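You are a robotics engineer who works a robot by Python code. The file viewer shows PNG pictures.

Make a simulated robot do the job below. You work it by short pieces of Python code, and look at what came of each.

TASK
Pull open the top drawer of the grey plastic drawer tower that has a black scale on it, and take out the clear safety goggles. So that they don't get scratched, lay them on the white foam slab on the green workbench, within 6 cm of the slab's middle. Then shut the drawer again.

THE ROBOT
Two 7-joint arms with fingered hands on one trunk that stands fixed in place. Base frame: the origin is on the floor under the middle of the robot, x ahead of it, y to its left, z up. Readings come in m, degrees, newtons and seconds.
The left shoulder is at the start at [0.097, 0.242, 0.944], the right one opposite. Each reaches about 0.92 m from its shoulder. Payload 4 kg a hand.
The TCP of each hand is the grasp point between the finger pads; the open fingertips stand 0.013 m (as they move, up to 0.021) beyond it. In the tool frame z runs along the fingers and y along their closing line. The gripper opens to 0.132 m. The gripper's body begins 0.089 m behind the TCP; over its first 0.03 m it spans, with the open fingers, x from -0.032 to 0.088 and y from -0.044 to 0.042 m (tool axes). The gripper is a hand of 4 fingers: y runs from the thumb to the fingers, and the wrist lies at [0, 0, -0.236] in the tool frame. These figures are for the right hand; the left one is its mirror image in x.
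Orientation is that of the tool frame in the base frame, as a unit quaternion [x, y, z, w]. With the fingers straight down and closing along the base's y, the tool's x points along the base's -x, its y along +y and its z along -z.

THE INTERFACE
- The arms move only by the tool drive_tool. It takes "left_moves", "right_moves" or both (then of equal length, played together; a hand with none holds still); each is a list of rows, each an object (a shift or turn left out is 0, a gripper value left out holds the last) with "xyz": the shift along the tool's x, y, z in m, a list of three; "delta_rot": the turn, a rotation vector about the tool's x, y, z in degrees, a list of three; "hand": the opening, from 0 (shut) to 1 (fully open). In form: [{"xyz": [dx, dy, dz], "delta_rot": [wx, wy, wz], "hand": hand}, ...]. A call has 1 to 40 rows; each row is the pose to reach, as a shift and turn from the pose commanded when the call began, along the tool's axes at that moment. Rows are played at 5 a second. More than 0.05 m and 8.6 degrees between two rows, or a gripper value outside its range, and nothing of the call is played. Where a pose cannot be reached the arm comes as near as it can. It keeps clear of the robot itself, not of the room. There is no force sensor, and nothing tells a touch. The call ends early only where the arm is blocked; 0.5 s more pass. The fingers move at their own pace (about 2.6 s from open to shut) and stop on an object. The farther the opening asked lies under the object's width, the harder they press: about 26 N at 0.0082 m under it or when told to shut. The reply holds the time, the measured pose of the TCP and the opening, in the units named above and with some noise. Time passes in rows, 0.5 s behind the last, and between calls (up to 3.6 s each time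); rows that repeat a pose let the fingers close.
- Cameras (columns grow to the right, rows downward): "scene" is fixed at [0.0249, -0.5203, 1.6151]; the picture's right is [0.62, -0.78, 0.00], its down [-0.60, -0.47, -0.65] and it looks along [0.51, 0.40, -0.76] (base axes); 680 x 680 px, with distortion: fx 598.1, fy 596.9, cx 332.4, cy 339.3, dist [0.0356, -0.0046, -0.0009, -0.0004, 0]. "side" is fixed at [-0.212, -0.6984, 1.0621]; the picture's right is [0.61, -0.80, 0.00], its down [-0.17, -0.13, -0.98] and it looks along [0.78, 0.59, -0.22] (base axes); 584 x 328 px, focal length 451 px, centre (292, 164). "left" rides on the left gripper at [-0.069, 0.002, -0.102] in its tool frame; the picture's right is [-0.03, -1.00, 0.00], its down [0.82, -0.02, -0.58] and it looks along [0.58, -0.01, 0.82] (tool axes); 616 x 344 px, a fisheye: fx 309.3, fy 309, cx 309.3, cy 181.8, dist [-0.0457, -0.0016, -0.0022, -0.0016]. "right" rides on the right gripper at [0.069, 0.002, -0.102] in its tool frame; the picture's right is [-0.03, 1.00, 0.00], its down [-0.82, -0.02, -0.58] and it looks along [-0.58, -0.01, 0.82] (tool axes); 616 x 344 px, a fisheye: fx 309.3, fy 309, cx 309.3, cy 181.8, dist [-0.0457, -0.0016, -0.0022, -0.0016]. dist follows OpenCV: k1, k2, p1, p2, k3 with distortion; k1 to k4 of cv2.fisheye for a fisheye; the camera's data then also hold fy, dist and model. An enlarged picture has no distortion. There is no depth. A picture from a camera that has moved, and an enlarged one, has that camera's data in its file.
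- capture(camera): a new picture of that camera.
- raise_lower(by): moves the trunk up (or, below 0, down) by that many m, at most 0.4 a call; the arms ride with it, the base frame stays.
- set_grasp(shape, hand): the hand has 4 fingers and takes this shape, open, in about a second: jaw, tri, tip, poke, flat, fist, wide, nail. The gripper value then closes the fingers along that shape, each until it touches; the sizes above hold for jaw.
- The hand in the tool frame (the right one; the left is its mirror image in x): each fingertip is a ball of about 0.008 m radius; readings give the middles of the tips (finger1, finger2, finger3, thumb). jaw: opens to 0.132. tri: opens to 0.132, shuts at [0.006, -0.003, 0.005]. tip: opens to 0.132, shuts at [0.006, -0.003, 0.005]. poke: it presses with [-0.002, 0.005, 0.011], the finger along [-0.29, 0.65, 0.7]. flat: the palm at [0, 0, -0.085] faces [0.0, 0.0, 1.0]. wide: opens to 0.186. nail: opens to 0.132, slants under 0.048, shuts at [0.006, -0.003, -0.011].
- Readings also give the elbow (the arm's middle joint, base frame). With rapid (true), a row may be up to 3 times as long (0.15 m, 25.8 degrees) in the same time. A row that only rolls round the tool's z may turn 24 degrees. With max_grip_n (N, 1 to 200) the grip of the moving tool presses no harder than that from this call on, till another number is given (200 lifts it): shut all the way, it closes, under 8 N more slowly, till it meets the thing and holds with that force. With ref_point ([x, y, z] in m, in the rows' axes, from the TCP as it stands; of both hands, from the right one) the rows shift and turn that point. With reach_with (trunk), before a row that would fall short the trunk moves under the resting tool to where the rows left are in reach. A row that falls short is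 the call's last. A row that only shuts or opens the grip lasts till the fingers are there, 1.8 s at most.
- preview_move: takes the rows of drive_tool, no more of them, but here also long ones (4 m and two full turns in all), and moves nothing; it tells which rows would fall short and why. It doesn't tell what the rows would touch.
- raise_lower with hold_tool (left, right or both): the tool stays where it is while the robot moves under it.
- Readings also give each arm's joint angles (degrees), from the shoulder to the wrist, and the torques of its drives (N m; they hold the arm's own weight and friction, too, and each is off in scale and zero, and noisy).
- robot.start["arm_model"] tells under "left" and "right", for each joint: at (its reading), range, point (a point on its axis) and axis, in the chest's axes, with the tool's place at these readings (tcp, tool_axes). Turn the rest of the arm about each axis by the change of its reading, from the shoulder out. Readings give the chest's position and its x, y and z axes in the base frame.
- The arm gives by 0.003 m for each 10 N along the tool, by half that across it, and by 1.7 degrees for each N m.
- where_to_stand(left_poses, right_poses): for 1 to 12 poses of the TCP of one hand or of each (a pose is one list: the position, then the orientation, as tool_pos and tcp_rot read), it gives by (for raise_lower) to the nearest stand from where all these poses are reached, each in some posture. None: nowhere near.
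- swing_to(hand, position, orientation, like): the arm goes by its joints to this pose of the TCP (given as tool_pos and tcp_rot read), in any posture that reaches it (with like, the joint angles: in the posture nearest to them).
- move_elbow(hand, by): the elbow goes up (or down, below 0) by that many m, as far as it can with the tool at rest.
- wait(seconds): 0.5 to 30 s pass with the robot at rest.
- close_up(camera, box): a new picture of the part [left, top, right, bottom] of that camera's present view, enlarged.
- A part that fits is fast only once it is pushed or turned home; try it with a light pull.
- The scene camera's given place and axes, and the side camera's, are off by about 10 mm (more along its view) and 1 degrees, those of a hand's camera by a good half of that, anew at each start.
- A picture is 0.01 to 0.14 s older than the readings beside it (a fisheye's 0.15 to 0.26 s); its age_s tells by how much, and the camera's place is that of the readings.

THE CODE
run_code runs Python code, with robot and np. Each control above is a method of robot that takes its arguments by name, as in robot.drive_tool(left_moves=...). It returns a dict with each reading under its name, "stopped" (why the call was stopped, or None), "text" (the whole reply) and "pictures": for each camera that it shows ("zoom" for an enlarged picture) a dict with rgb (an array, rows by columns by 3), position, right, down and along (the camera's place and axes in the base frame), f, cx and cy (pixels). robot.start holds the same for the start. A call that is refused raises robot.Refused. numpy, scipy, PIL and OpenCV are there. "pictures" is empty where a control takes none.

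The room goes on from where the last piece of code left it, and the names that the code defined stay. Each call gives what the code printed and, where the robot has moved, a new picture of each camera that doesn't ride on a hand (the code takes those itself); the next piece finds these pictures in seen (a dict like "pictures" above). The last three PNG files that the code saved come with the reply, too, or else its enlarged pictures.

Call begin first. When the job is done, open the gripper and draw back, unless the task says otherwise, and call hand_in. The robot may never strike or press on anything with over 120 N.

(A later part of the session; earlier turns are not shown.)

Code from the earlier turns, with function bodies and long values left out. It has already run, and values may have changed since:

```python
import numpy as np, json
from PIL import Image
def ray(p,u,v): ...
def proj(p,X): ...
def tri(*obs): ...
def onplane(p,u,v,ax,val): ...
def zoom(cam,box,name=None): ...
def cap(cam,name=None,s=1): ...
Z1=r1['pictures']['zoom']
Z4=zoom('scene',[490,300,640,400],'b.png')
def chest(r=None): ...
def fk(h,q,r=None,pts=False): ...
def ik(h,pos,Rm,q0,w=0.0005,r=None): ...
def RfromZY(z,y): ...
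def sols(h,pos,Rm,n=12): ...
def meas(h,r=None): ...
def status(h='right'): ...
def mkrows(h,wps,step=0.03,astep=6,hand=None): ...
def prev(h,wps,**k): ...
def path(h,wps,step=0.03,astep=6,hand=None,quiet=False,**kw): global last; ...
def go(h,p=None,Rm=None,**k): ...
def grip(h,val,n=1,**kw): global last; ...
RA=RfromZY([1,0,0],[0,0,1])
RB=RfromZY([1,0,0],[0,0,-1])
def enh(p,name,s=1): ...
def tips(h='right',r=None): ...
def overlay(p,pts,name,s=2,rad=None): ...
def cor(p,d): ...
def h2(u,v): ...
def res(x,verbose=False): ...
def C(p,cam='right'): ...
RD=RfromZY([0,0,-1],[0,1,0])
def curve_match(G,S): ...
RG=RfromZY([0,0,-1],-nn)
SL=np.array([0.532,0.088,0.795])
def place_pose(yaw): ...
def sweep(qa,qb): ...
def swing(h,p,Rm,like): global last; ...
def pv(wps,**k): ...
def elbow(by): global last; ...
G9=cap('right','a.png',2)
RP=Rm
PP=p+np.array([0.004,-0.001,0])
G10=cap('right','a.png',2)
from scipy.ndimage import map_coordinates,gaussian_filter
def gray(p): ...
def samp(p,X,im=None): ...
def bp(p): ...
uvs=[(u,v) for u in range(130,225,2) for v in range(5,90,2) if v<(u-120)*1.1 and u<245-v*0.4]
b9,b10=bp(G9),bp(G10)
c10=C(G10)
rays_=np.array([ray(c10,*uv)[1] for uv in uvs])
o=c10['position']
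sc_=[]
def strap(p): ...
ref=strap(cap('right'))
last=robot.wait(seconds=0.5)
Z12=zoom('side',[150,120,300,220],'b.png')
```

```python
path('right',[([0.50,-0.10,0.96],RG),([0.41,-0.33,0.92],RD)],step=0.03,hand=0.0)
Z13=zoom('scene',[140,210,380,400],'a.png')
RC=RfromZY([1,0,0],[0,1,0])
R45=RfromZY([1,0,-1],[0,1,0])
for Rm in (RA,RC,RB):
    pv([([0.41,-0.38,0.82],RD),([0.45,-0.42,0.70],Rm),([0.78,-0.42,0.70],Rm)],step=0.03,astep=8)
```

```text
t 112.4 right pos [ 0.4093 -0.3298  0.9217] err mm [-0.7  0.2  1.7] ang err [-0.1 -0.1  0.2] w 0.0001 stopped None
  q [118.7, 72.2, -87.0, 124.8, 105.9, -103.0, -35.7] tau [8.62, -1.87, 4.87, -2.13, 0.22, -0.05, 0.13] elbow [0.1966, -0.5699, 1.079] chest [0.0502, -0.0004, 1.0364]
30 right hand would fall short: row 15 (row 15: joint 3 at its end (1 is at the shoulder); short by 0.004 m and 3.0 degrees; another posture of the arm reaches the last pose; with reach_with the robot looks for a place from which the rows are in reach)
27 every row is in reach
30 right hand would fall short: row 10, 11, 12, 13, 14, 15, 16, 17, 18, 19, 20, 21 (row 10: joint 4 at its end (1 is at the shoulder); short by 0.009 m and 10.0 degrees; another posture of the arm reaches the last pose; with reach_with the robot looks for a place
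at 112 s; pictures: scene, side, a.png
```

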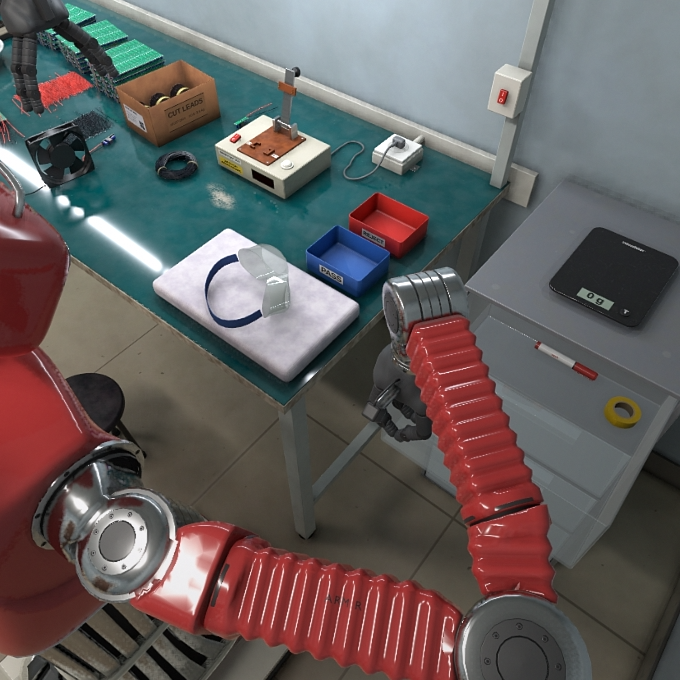

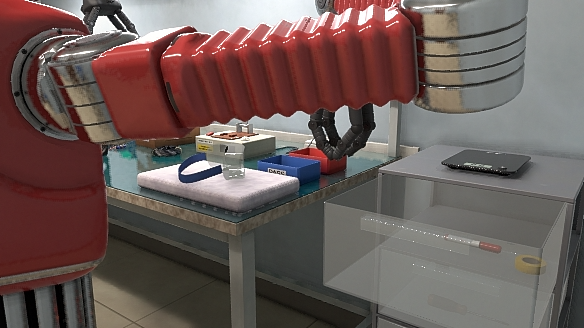

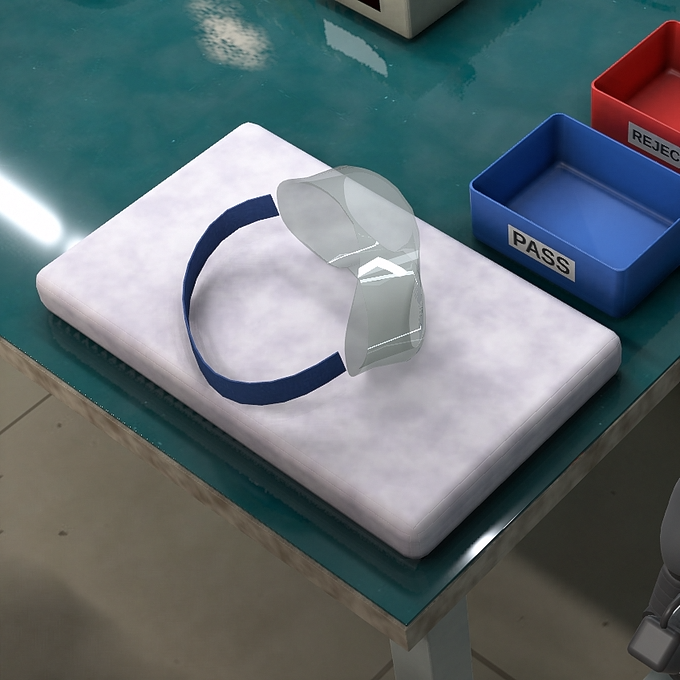

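```python
z13=C(Z13,'scene');z12=C(Z12,'side')
A2=tri((z13,271,195),(z12,229,106));B2=tri((z13,338,352),(z12,280,147));print(A2,B2)
M2=(A2[0]+B2[0])/2;t2=A2[0]-B2[0];t2[2]=0;t2/=np.linalg.norm(t2);n2=np.array([t2[1],-t2[0],0])
for nm,d in(('outline middle',0),('frame middle',0.04),('nose bridge',0.058)): print(nm,np.linalg.norm((M2+d*n2-SL)[:2]).round(3))
path('right',[([0.41,-0.38,0.82],RD),([0.45,-0.42,0.70],RC)],step=0.03,astep=8)
pv([([0.78,-0.42,0.70],RC)],step=0.012)
K1=cap('right','a.png',2)
```

```text
(array([0.5499, 0.1496, 0.8445]), [0.0022, 0.0022]) (array([0.4792, 0.0215, 0.8416]), [0.002, 0.002])
outline middle 0.018
frame middle 0.028
nose bridge 0.045
t 116.2 right pos [ 0.4479 -0.42    0.7008] err mm [-2.1  0.   0.8] ang err [ 0.2 -0.1  0.1] w 0.0001 stopped None
  q [81.5, 77.3, -143.3, 117.9, -71.4, -81.2, 54.8] tau [5.24, 4.01, 2.53, 3.51, -0.42, -0.57, 0.02] elbow [0.1503, -0.5818, 0.9831] chest [0.0506, -0.001, 1.0385]
28 every row is in reach
at 116 s; pictures: scene, side, a.png
```

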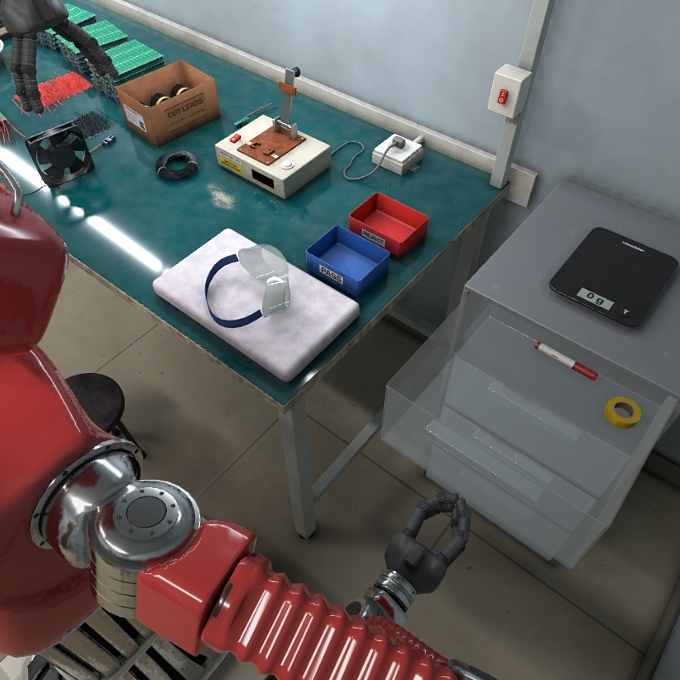

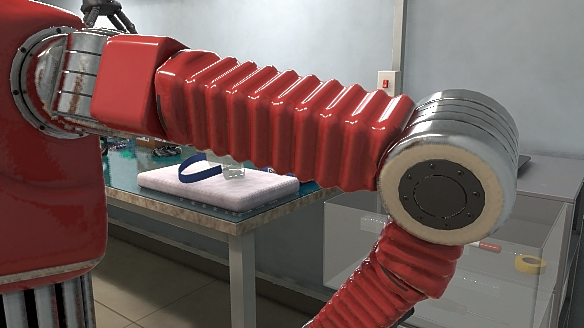

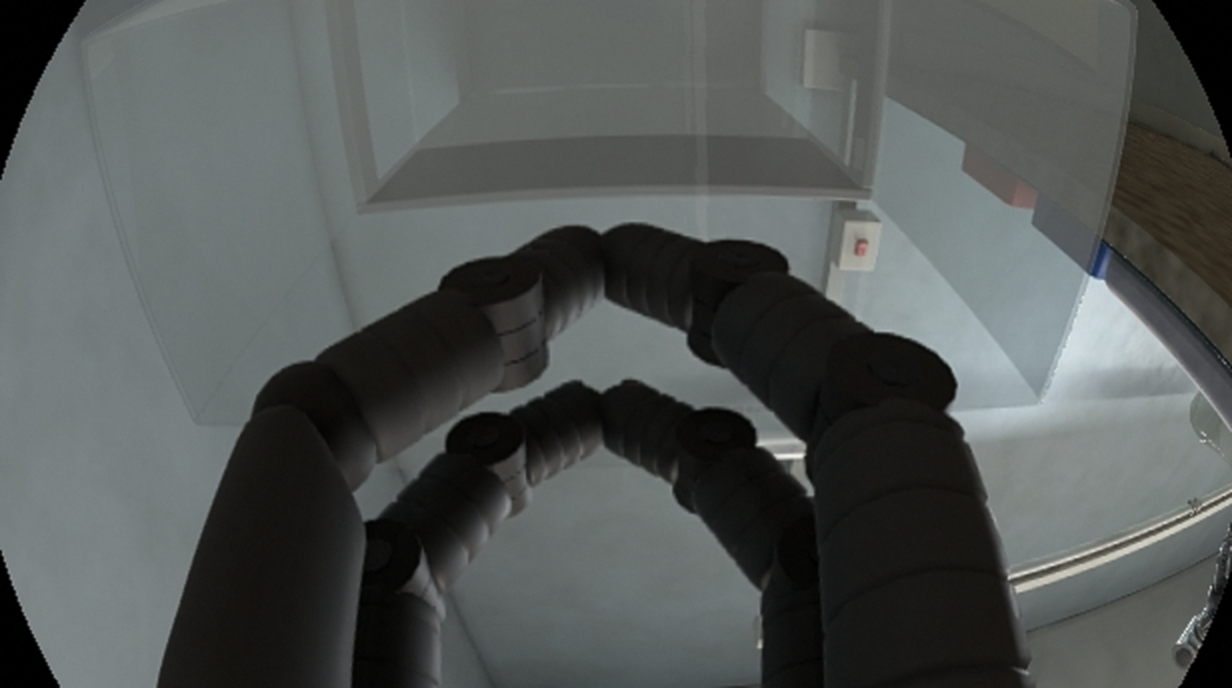

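```python
go('right',[0.495,-0.42,0.70],RC,step=0.012,quiet=True)
go('right',[0.53,-0.42,0.70],RC,step=0.004)
go('right',[0.757,-0.42,0.70],RC,step=0.009)
K2=cap('right','a.png',2)
Z14=zoom('scene',[420,170,680,430],'b.png')
```

```text
t 119.6 right pos [ 0.5268 -0.4219  0.7011] err mm [-3.2 -1.9  1.1] ang err [ 0.2  0.2 -0.2] w 0.0001 stopped None
  q [74.2, 74.3, -124.5, 111.0, -65.6, -70.3, 54.2] tau [6.93, 3.95, 4.4, 2.65, -0.51, -0.67, 0.04] elbow [0.1667, -0.5756, 0.9691] chest [0.0509, -0.0014, 1.0374]
t 125.1 right pos [ 0.7539 -0.4203  0.7008] err mm [-3.1 -0.3  0.8] ang err [0.2 0.2 0.1] w 0.0001 stopped None
  q [78.7, 50.2, -114.7, 72.1, -57.1, -49.6, 65.6] tau [12.79, 3.25, 4.81, -1.08, -0.05, -0.57, 0.06] elbow [0.2941, -0.4961, 0.9302] chest [0.0492, 0.0011, 1.0398]
at 125 s; pictures: scene, side, a.png, b.png
```

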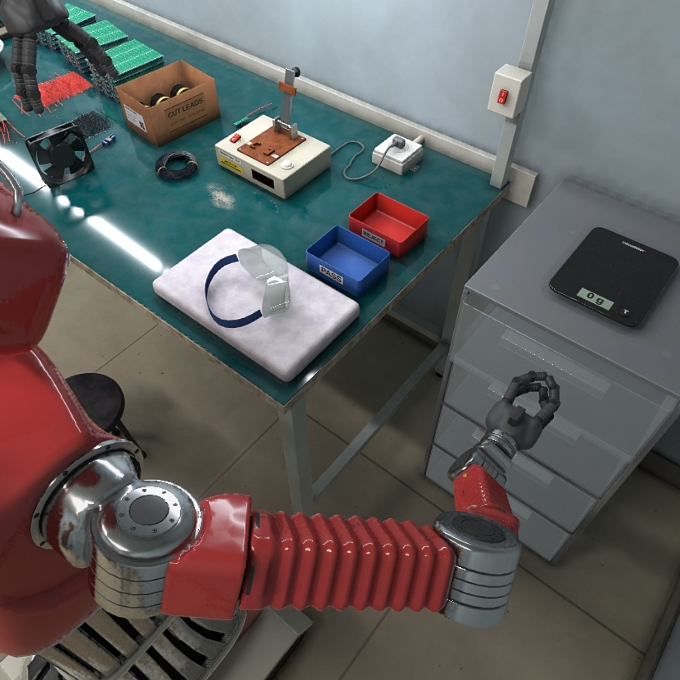

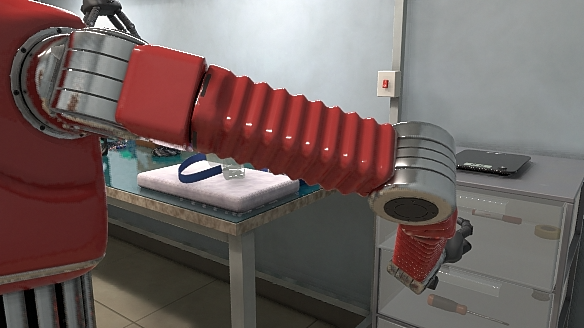

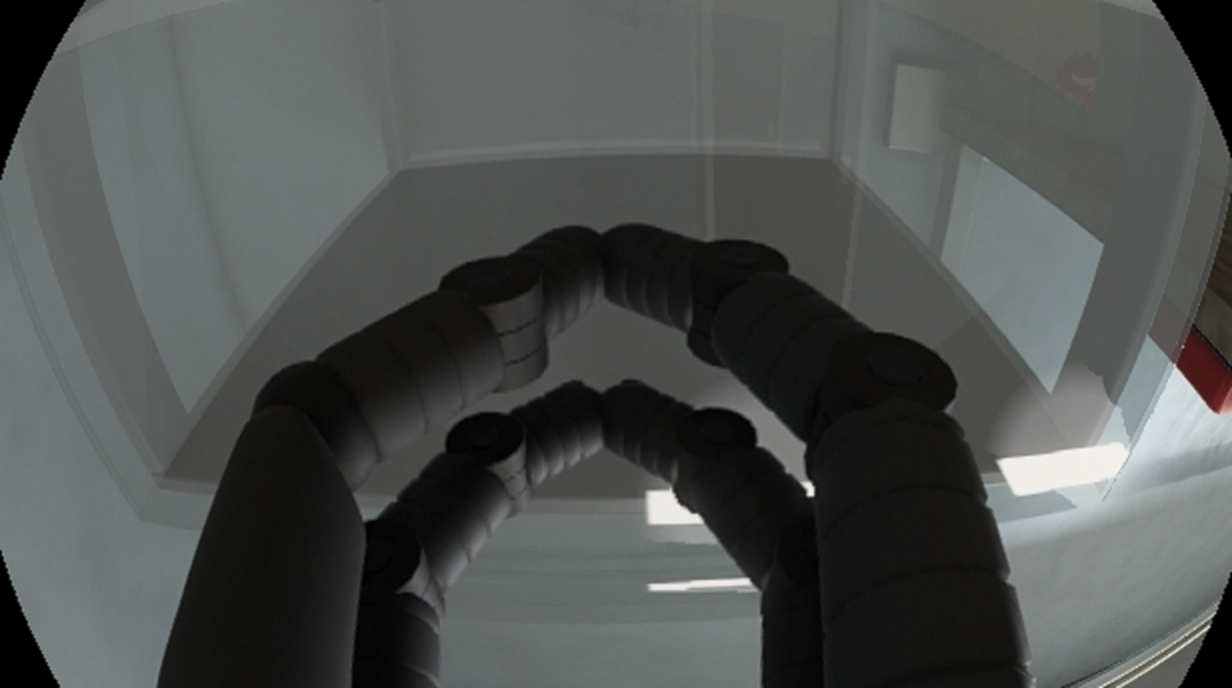

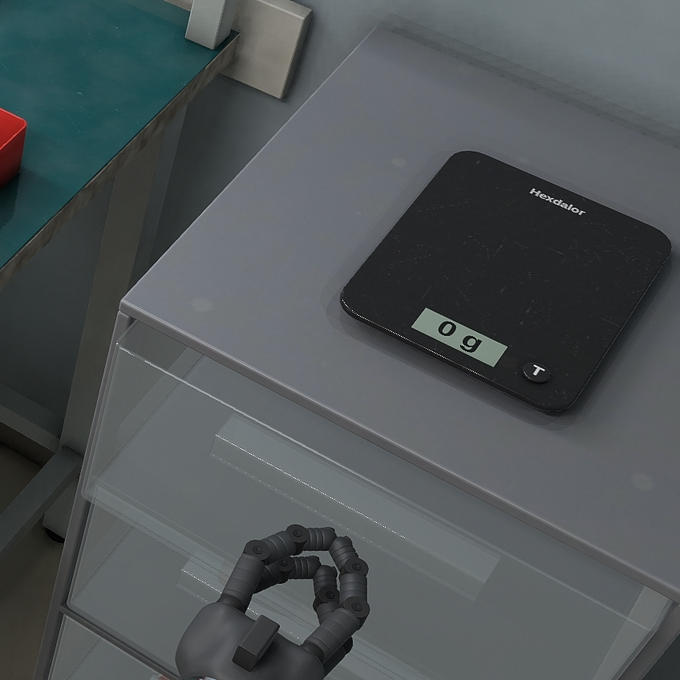

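```python
gap=onplane(C(Z1,'scene'),235,411,2,0.785)-onplane(C(Z14,'scene'),215,436,2,0.785);print('gap',gap)
x0=meas('right')[0][0];xs=0.757+gap[0]
go('right',[xs-0.005,-0.42,0.70],RC,step=0.004)
for x in (xs-0.002,xs,xs+0.002):
    go('right',[x,-0.42,0.70],RC,step=0.004,quiet=True)
    p_=meas('right')[0];print(round(x,4),p_,round((p_[0]-x)*1000,1),last['right_joint torques'])
    if p_[0]-x<-0.0055: break
Z15=zoom('scene',[490,300,640,400],'b.png')
Image.fromarray(np.hstack([Z4['rgb'],Z15['rgb']])).save('b.png')
```

```text
gap [0.0282 0.0002 0.    ]
t 126.6 right pos [ 0.777  -0.4217  0.7018] err mm [-3.2 -1.7  1.8] ang err [0.2 0.1 0. ] w 0.0001 stopped None
  q [78.4, 46.9, -113.7, 65.8, -58.1, -47.0, 68.4] tau [13.58, 3.22, 4.74, -1.74, -0.05, -0.73, 0.06] elbow [0.306, -0.4821, 0.9245] chest [0.0491, 0.001, 1.0398]
0.7832 [ 0.7808 -0.4208  0.7012] -2.4 [13.64, 3.49, 4.59, -1.65, -0.04, -0.68, 0.03]
0.7852 [ 0.7814 -0.4205  0.7002] -3.8 [13.73, 2.35, 4.93, -0.95, -0.12, -0.65, 0.06]
0.7872 [ 0.7815 -0.4205  0.7002] -5.7 [14.34, 1.77, 5.21, -1.85, -0.11, -0.42, 0.04]
at 128 s; pictures: scene, side, b.png
```

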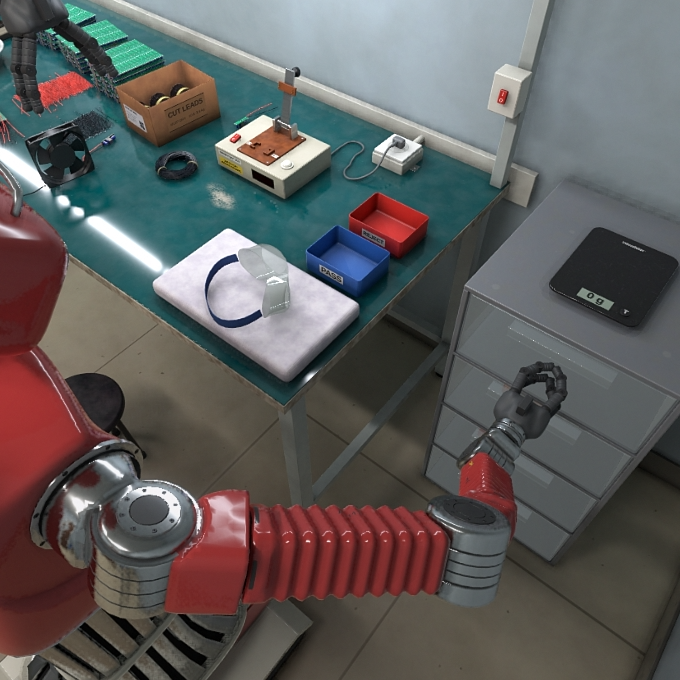

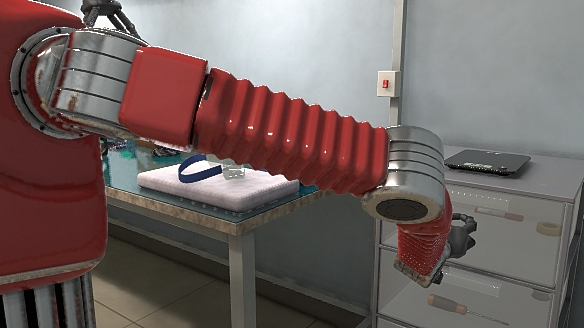

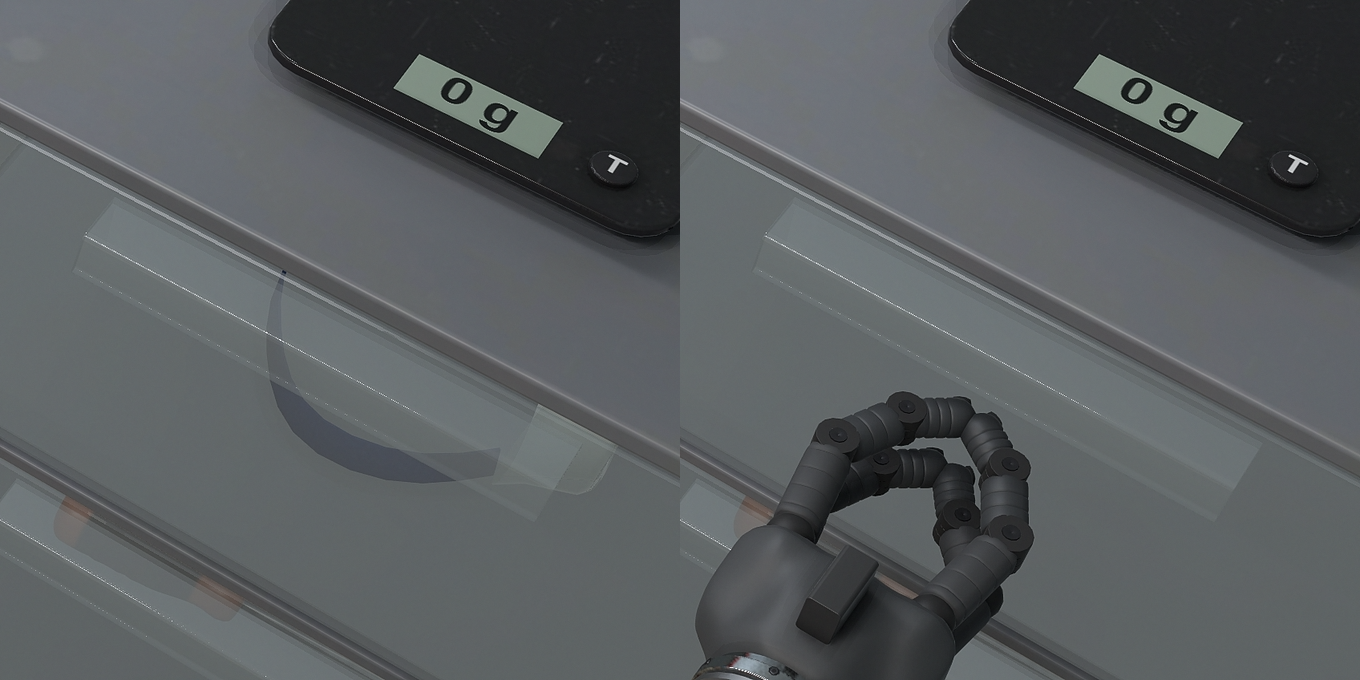

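```python
go('right',[0.70,-0.42,0.70],RC,step=0.015,quiet=True)
go('right',[0.55,-0.44,0.68],RC,step=0.02,hand=1.0,max_grip_n=200)
last=robot.wait(seconds=3);status();status('left')
Z16=zoom('scene',[420,170,680,430])
Image.fromarray(np.hstack([Z1['rgb'],Z16['rgb']])).save('a.png')
Z17=zoom('scene',[140,210,380,400],'b.png')
L3=cap('left','c.png',2)
```

```text
t 131.9 right pos [ 0.549  -0.4415  0.683 ] err mm [-1.  -1.5  3. ] ang err [0.2 0.1 0. ] w 0.1315 stopped None
  q [69.6, 71.9, -119.5, 103.0, -67.0, -67.6, 59.1] tau [7.19, 5.23, 3.75, 1.58, -0.47, -0.71, 0.12] elbow [0.1777, -0.5724, 0.9528] chest [0.0506, 0.0006, 1.0384]
t 134.9 right pos [ 0.5492 -0.4416  0.6832] err mm [-0.8 -1.6  3.2] ang err [ 0.2  0.  -0.1] w 0.1315 stopped None
  q [69.6, 71.8, -119.5, 102.9, -67.0, -67.7, 59.1] tau [6.99, 5.48, 3.68, 1.9, -0.38, -0.68, 0.06] elbow [0.1777, -0.5724, 0.9528] chest [0.0505, 0.0006, 1.0384]
t 134.9 left pos [0.499  0.4392 1.1009] err mm [-1.4  0.7  1.4] ang err [0. 0. 0.] w 0.1319 stopped None
  q [143.0, 61.4, -102.0, 74.0, -61.2, 114.9, 21.3] tau [11.79, -9.21, 4.75, -2.64, 0.19, -0.01, -0.1] elbow [0.2214, 0.5378, 1.1623] chest [0.0505, 0.0006, 1.0384]
at 135 s; pictures: scene, side, a.png, b.png, c.png
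```

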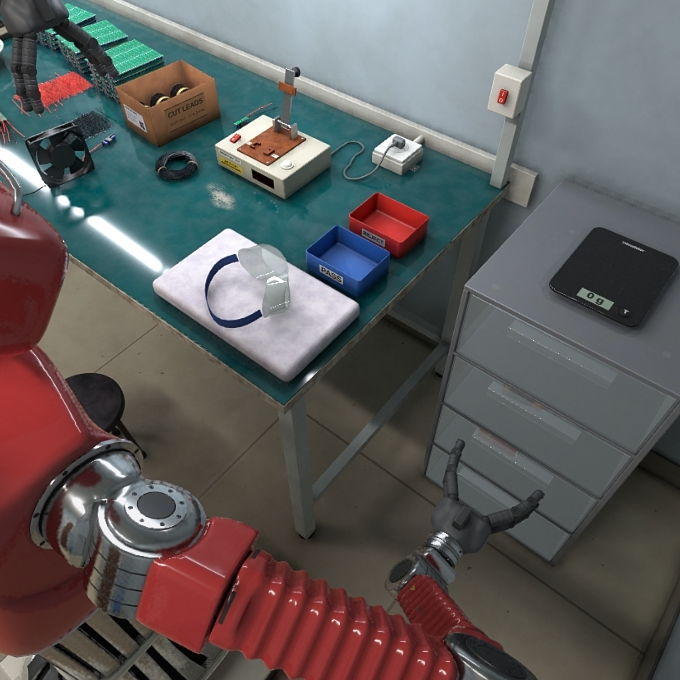

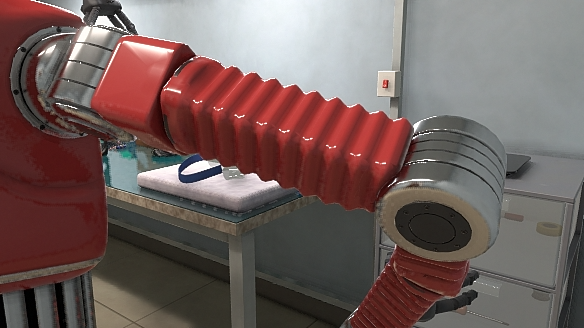

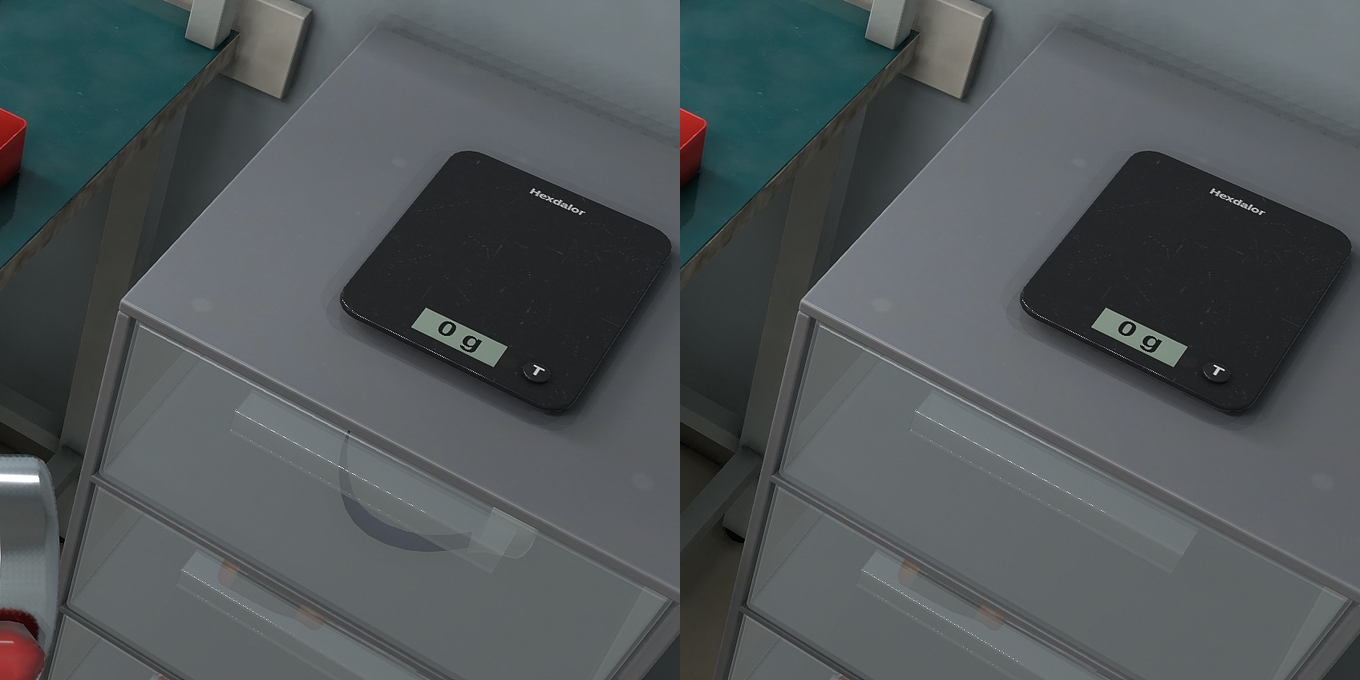

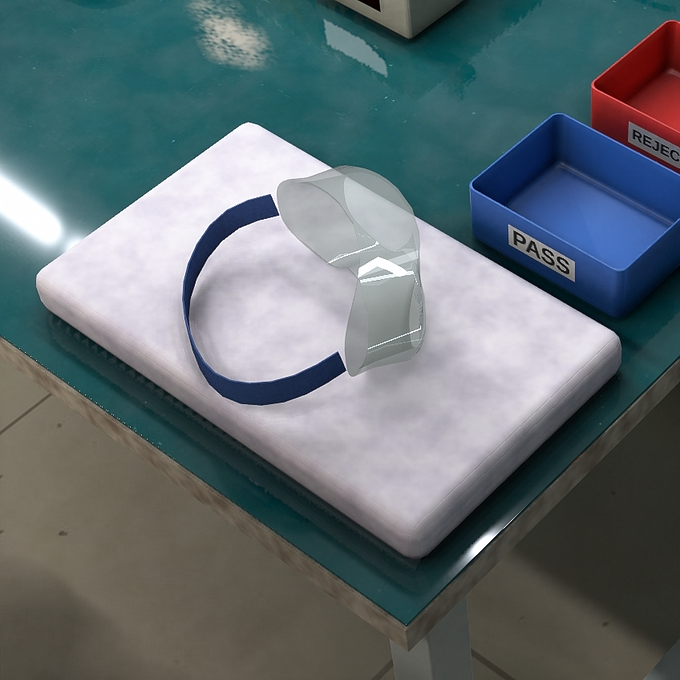

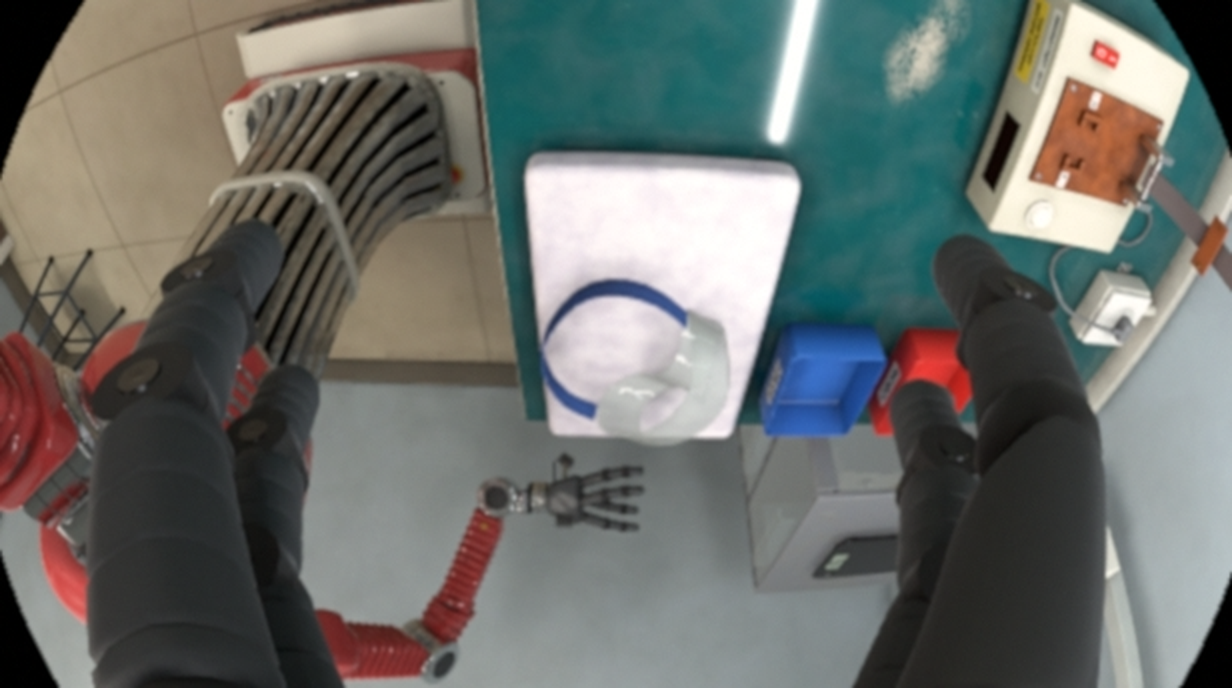

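Request:
hand_in()

```text
Handed in.
```

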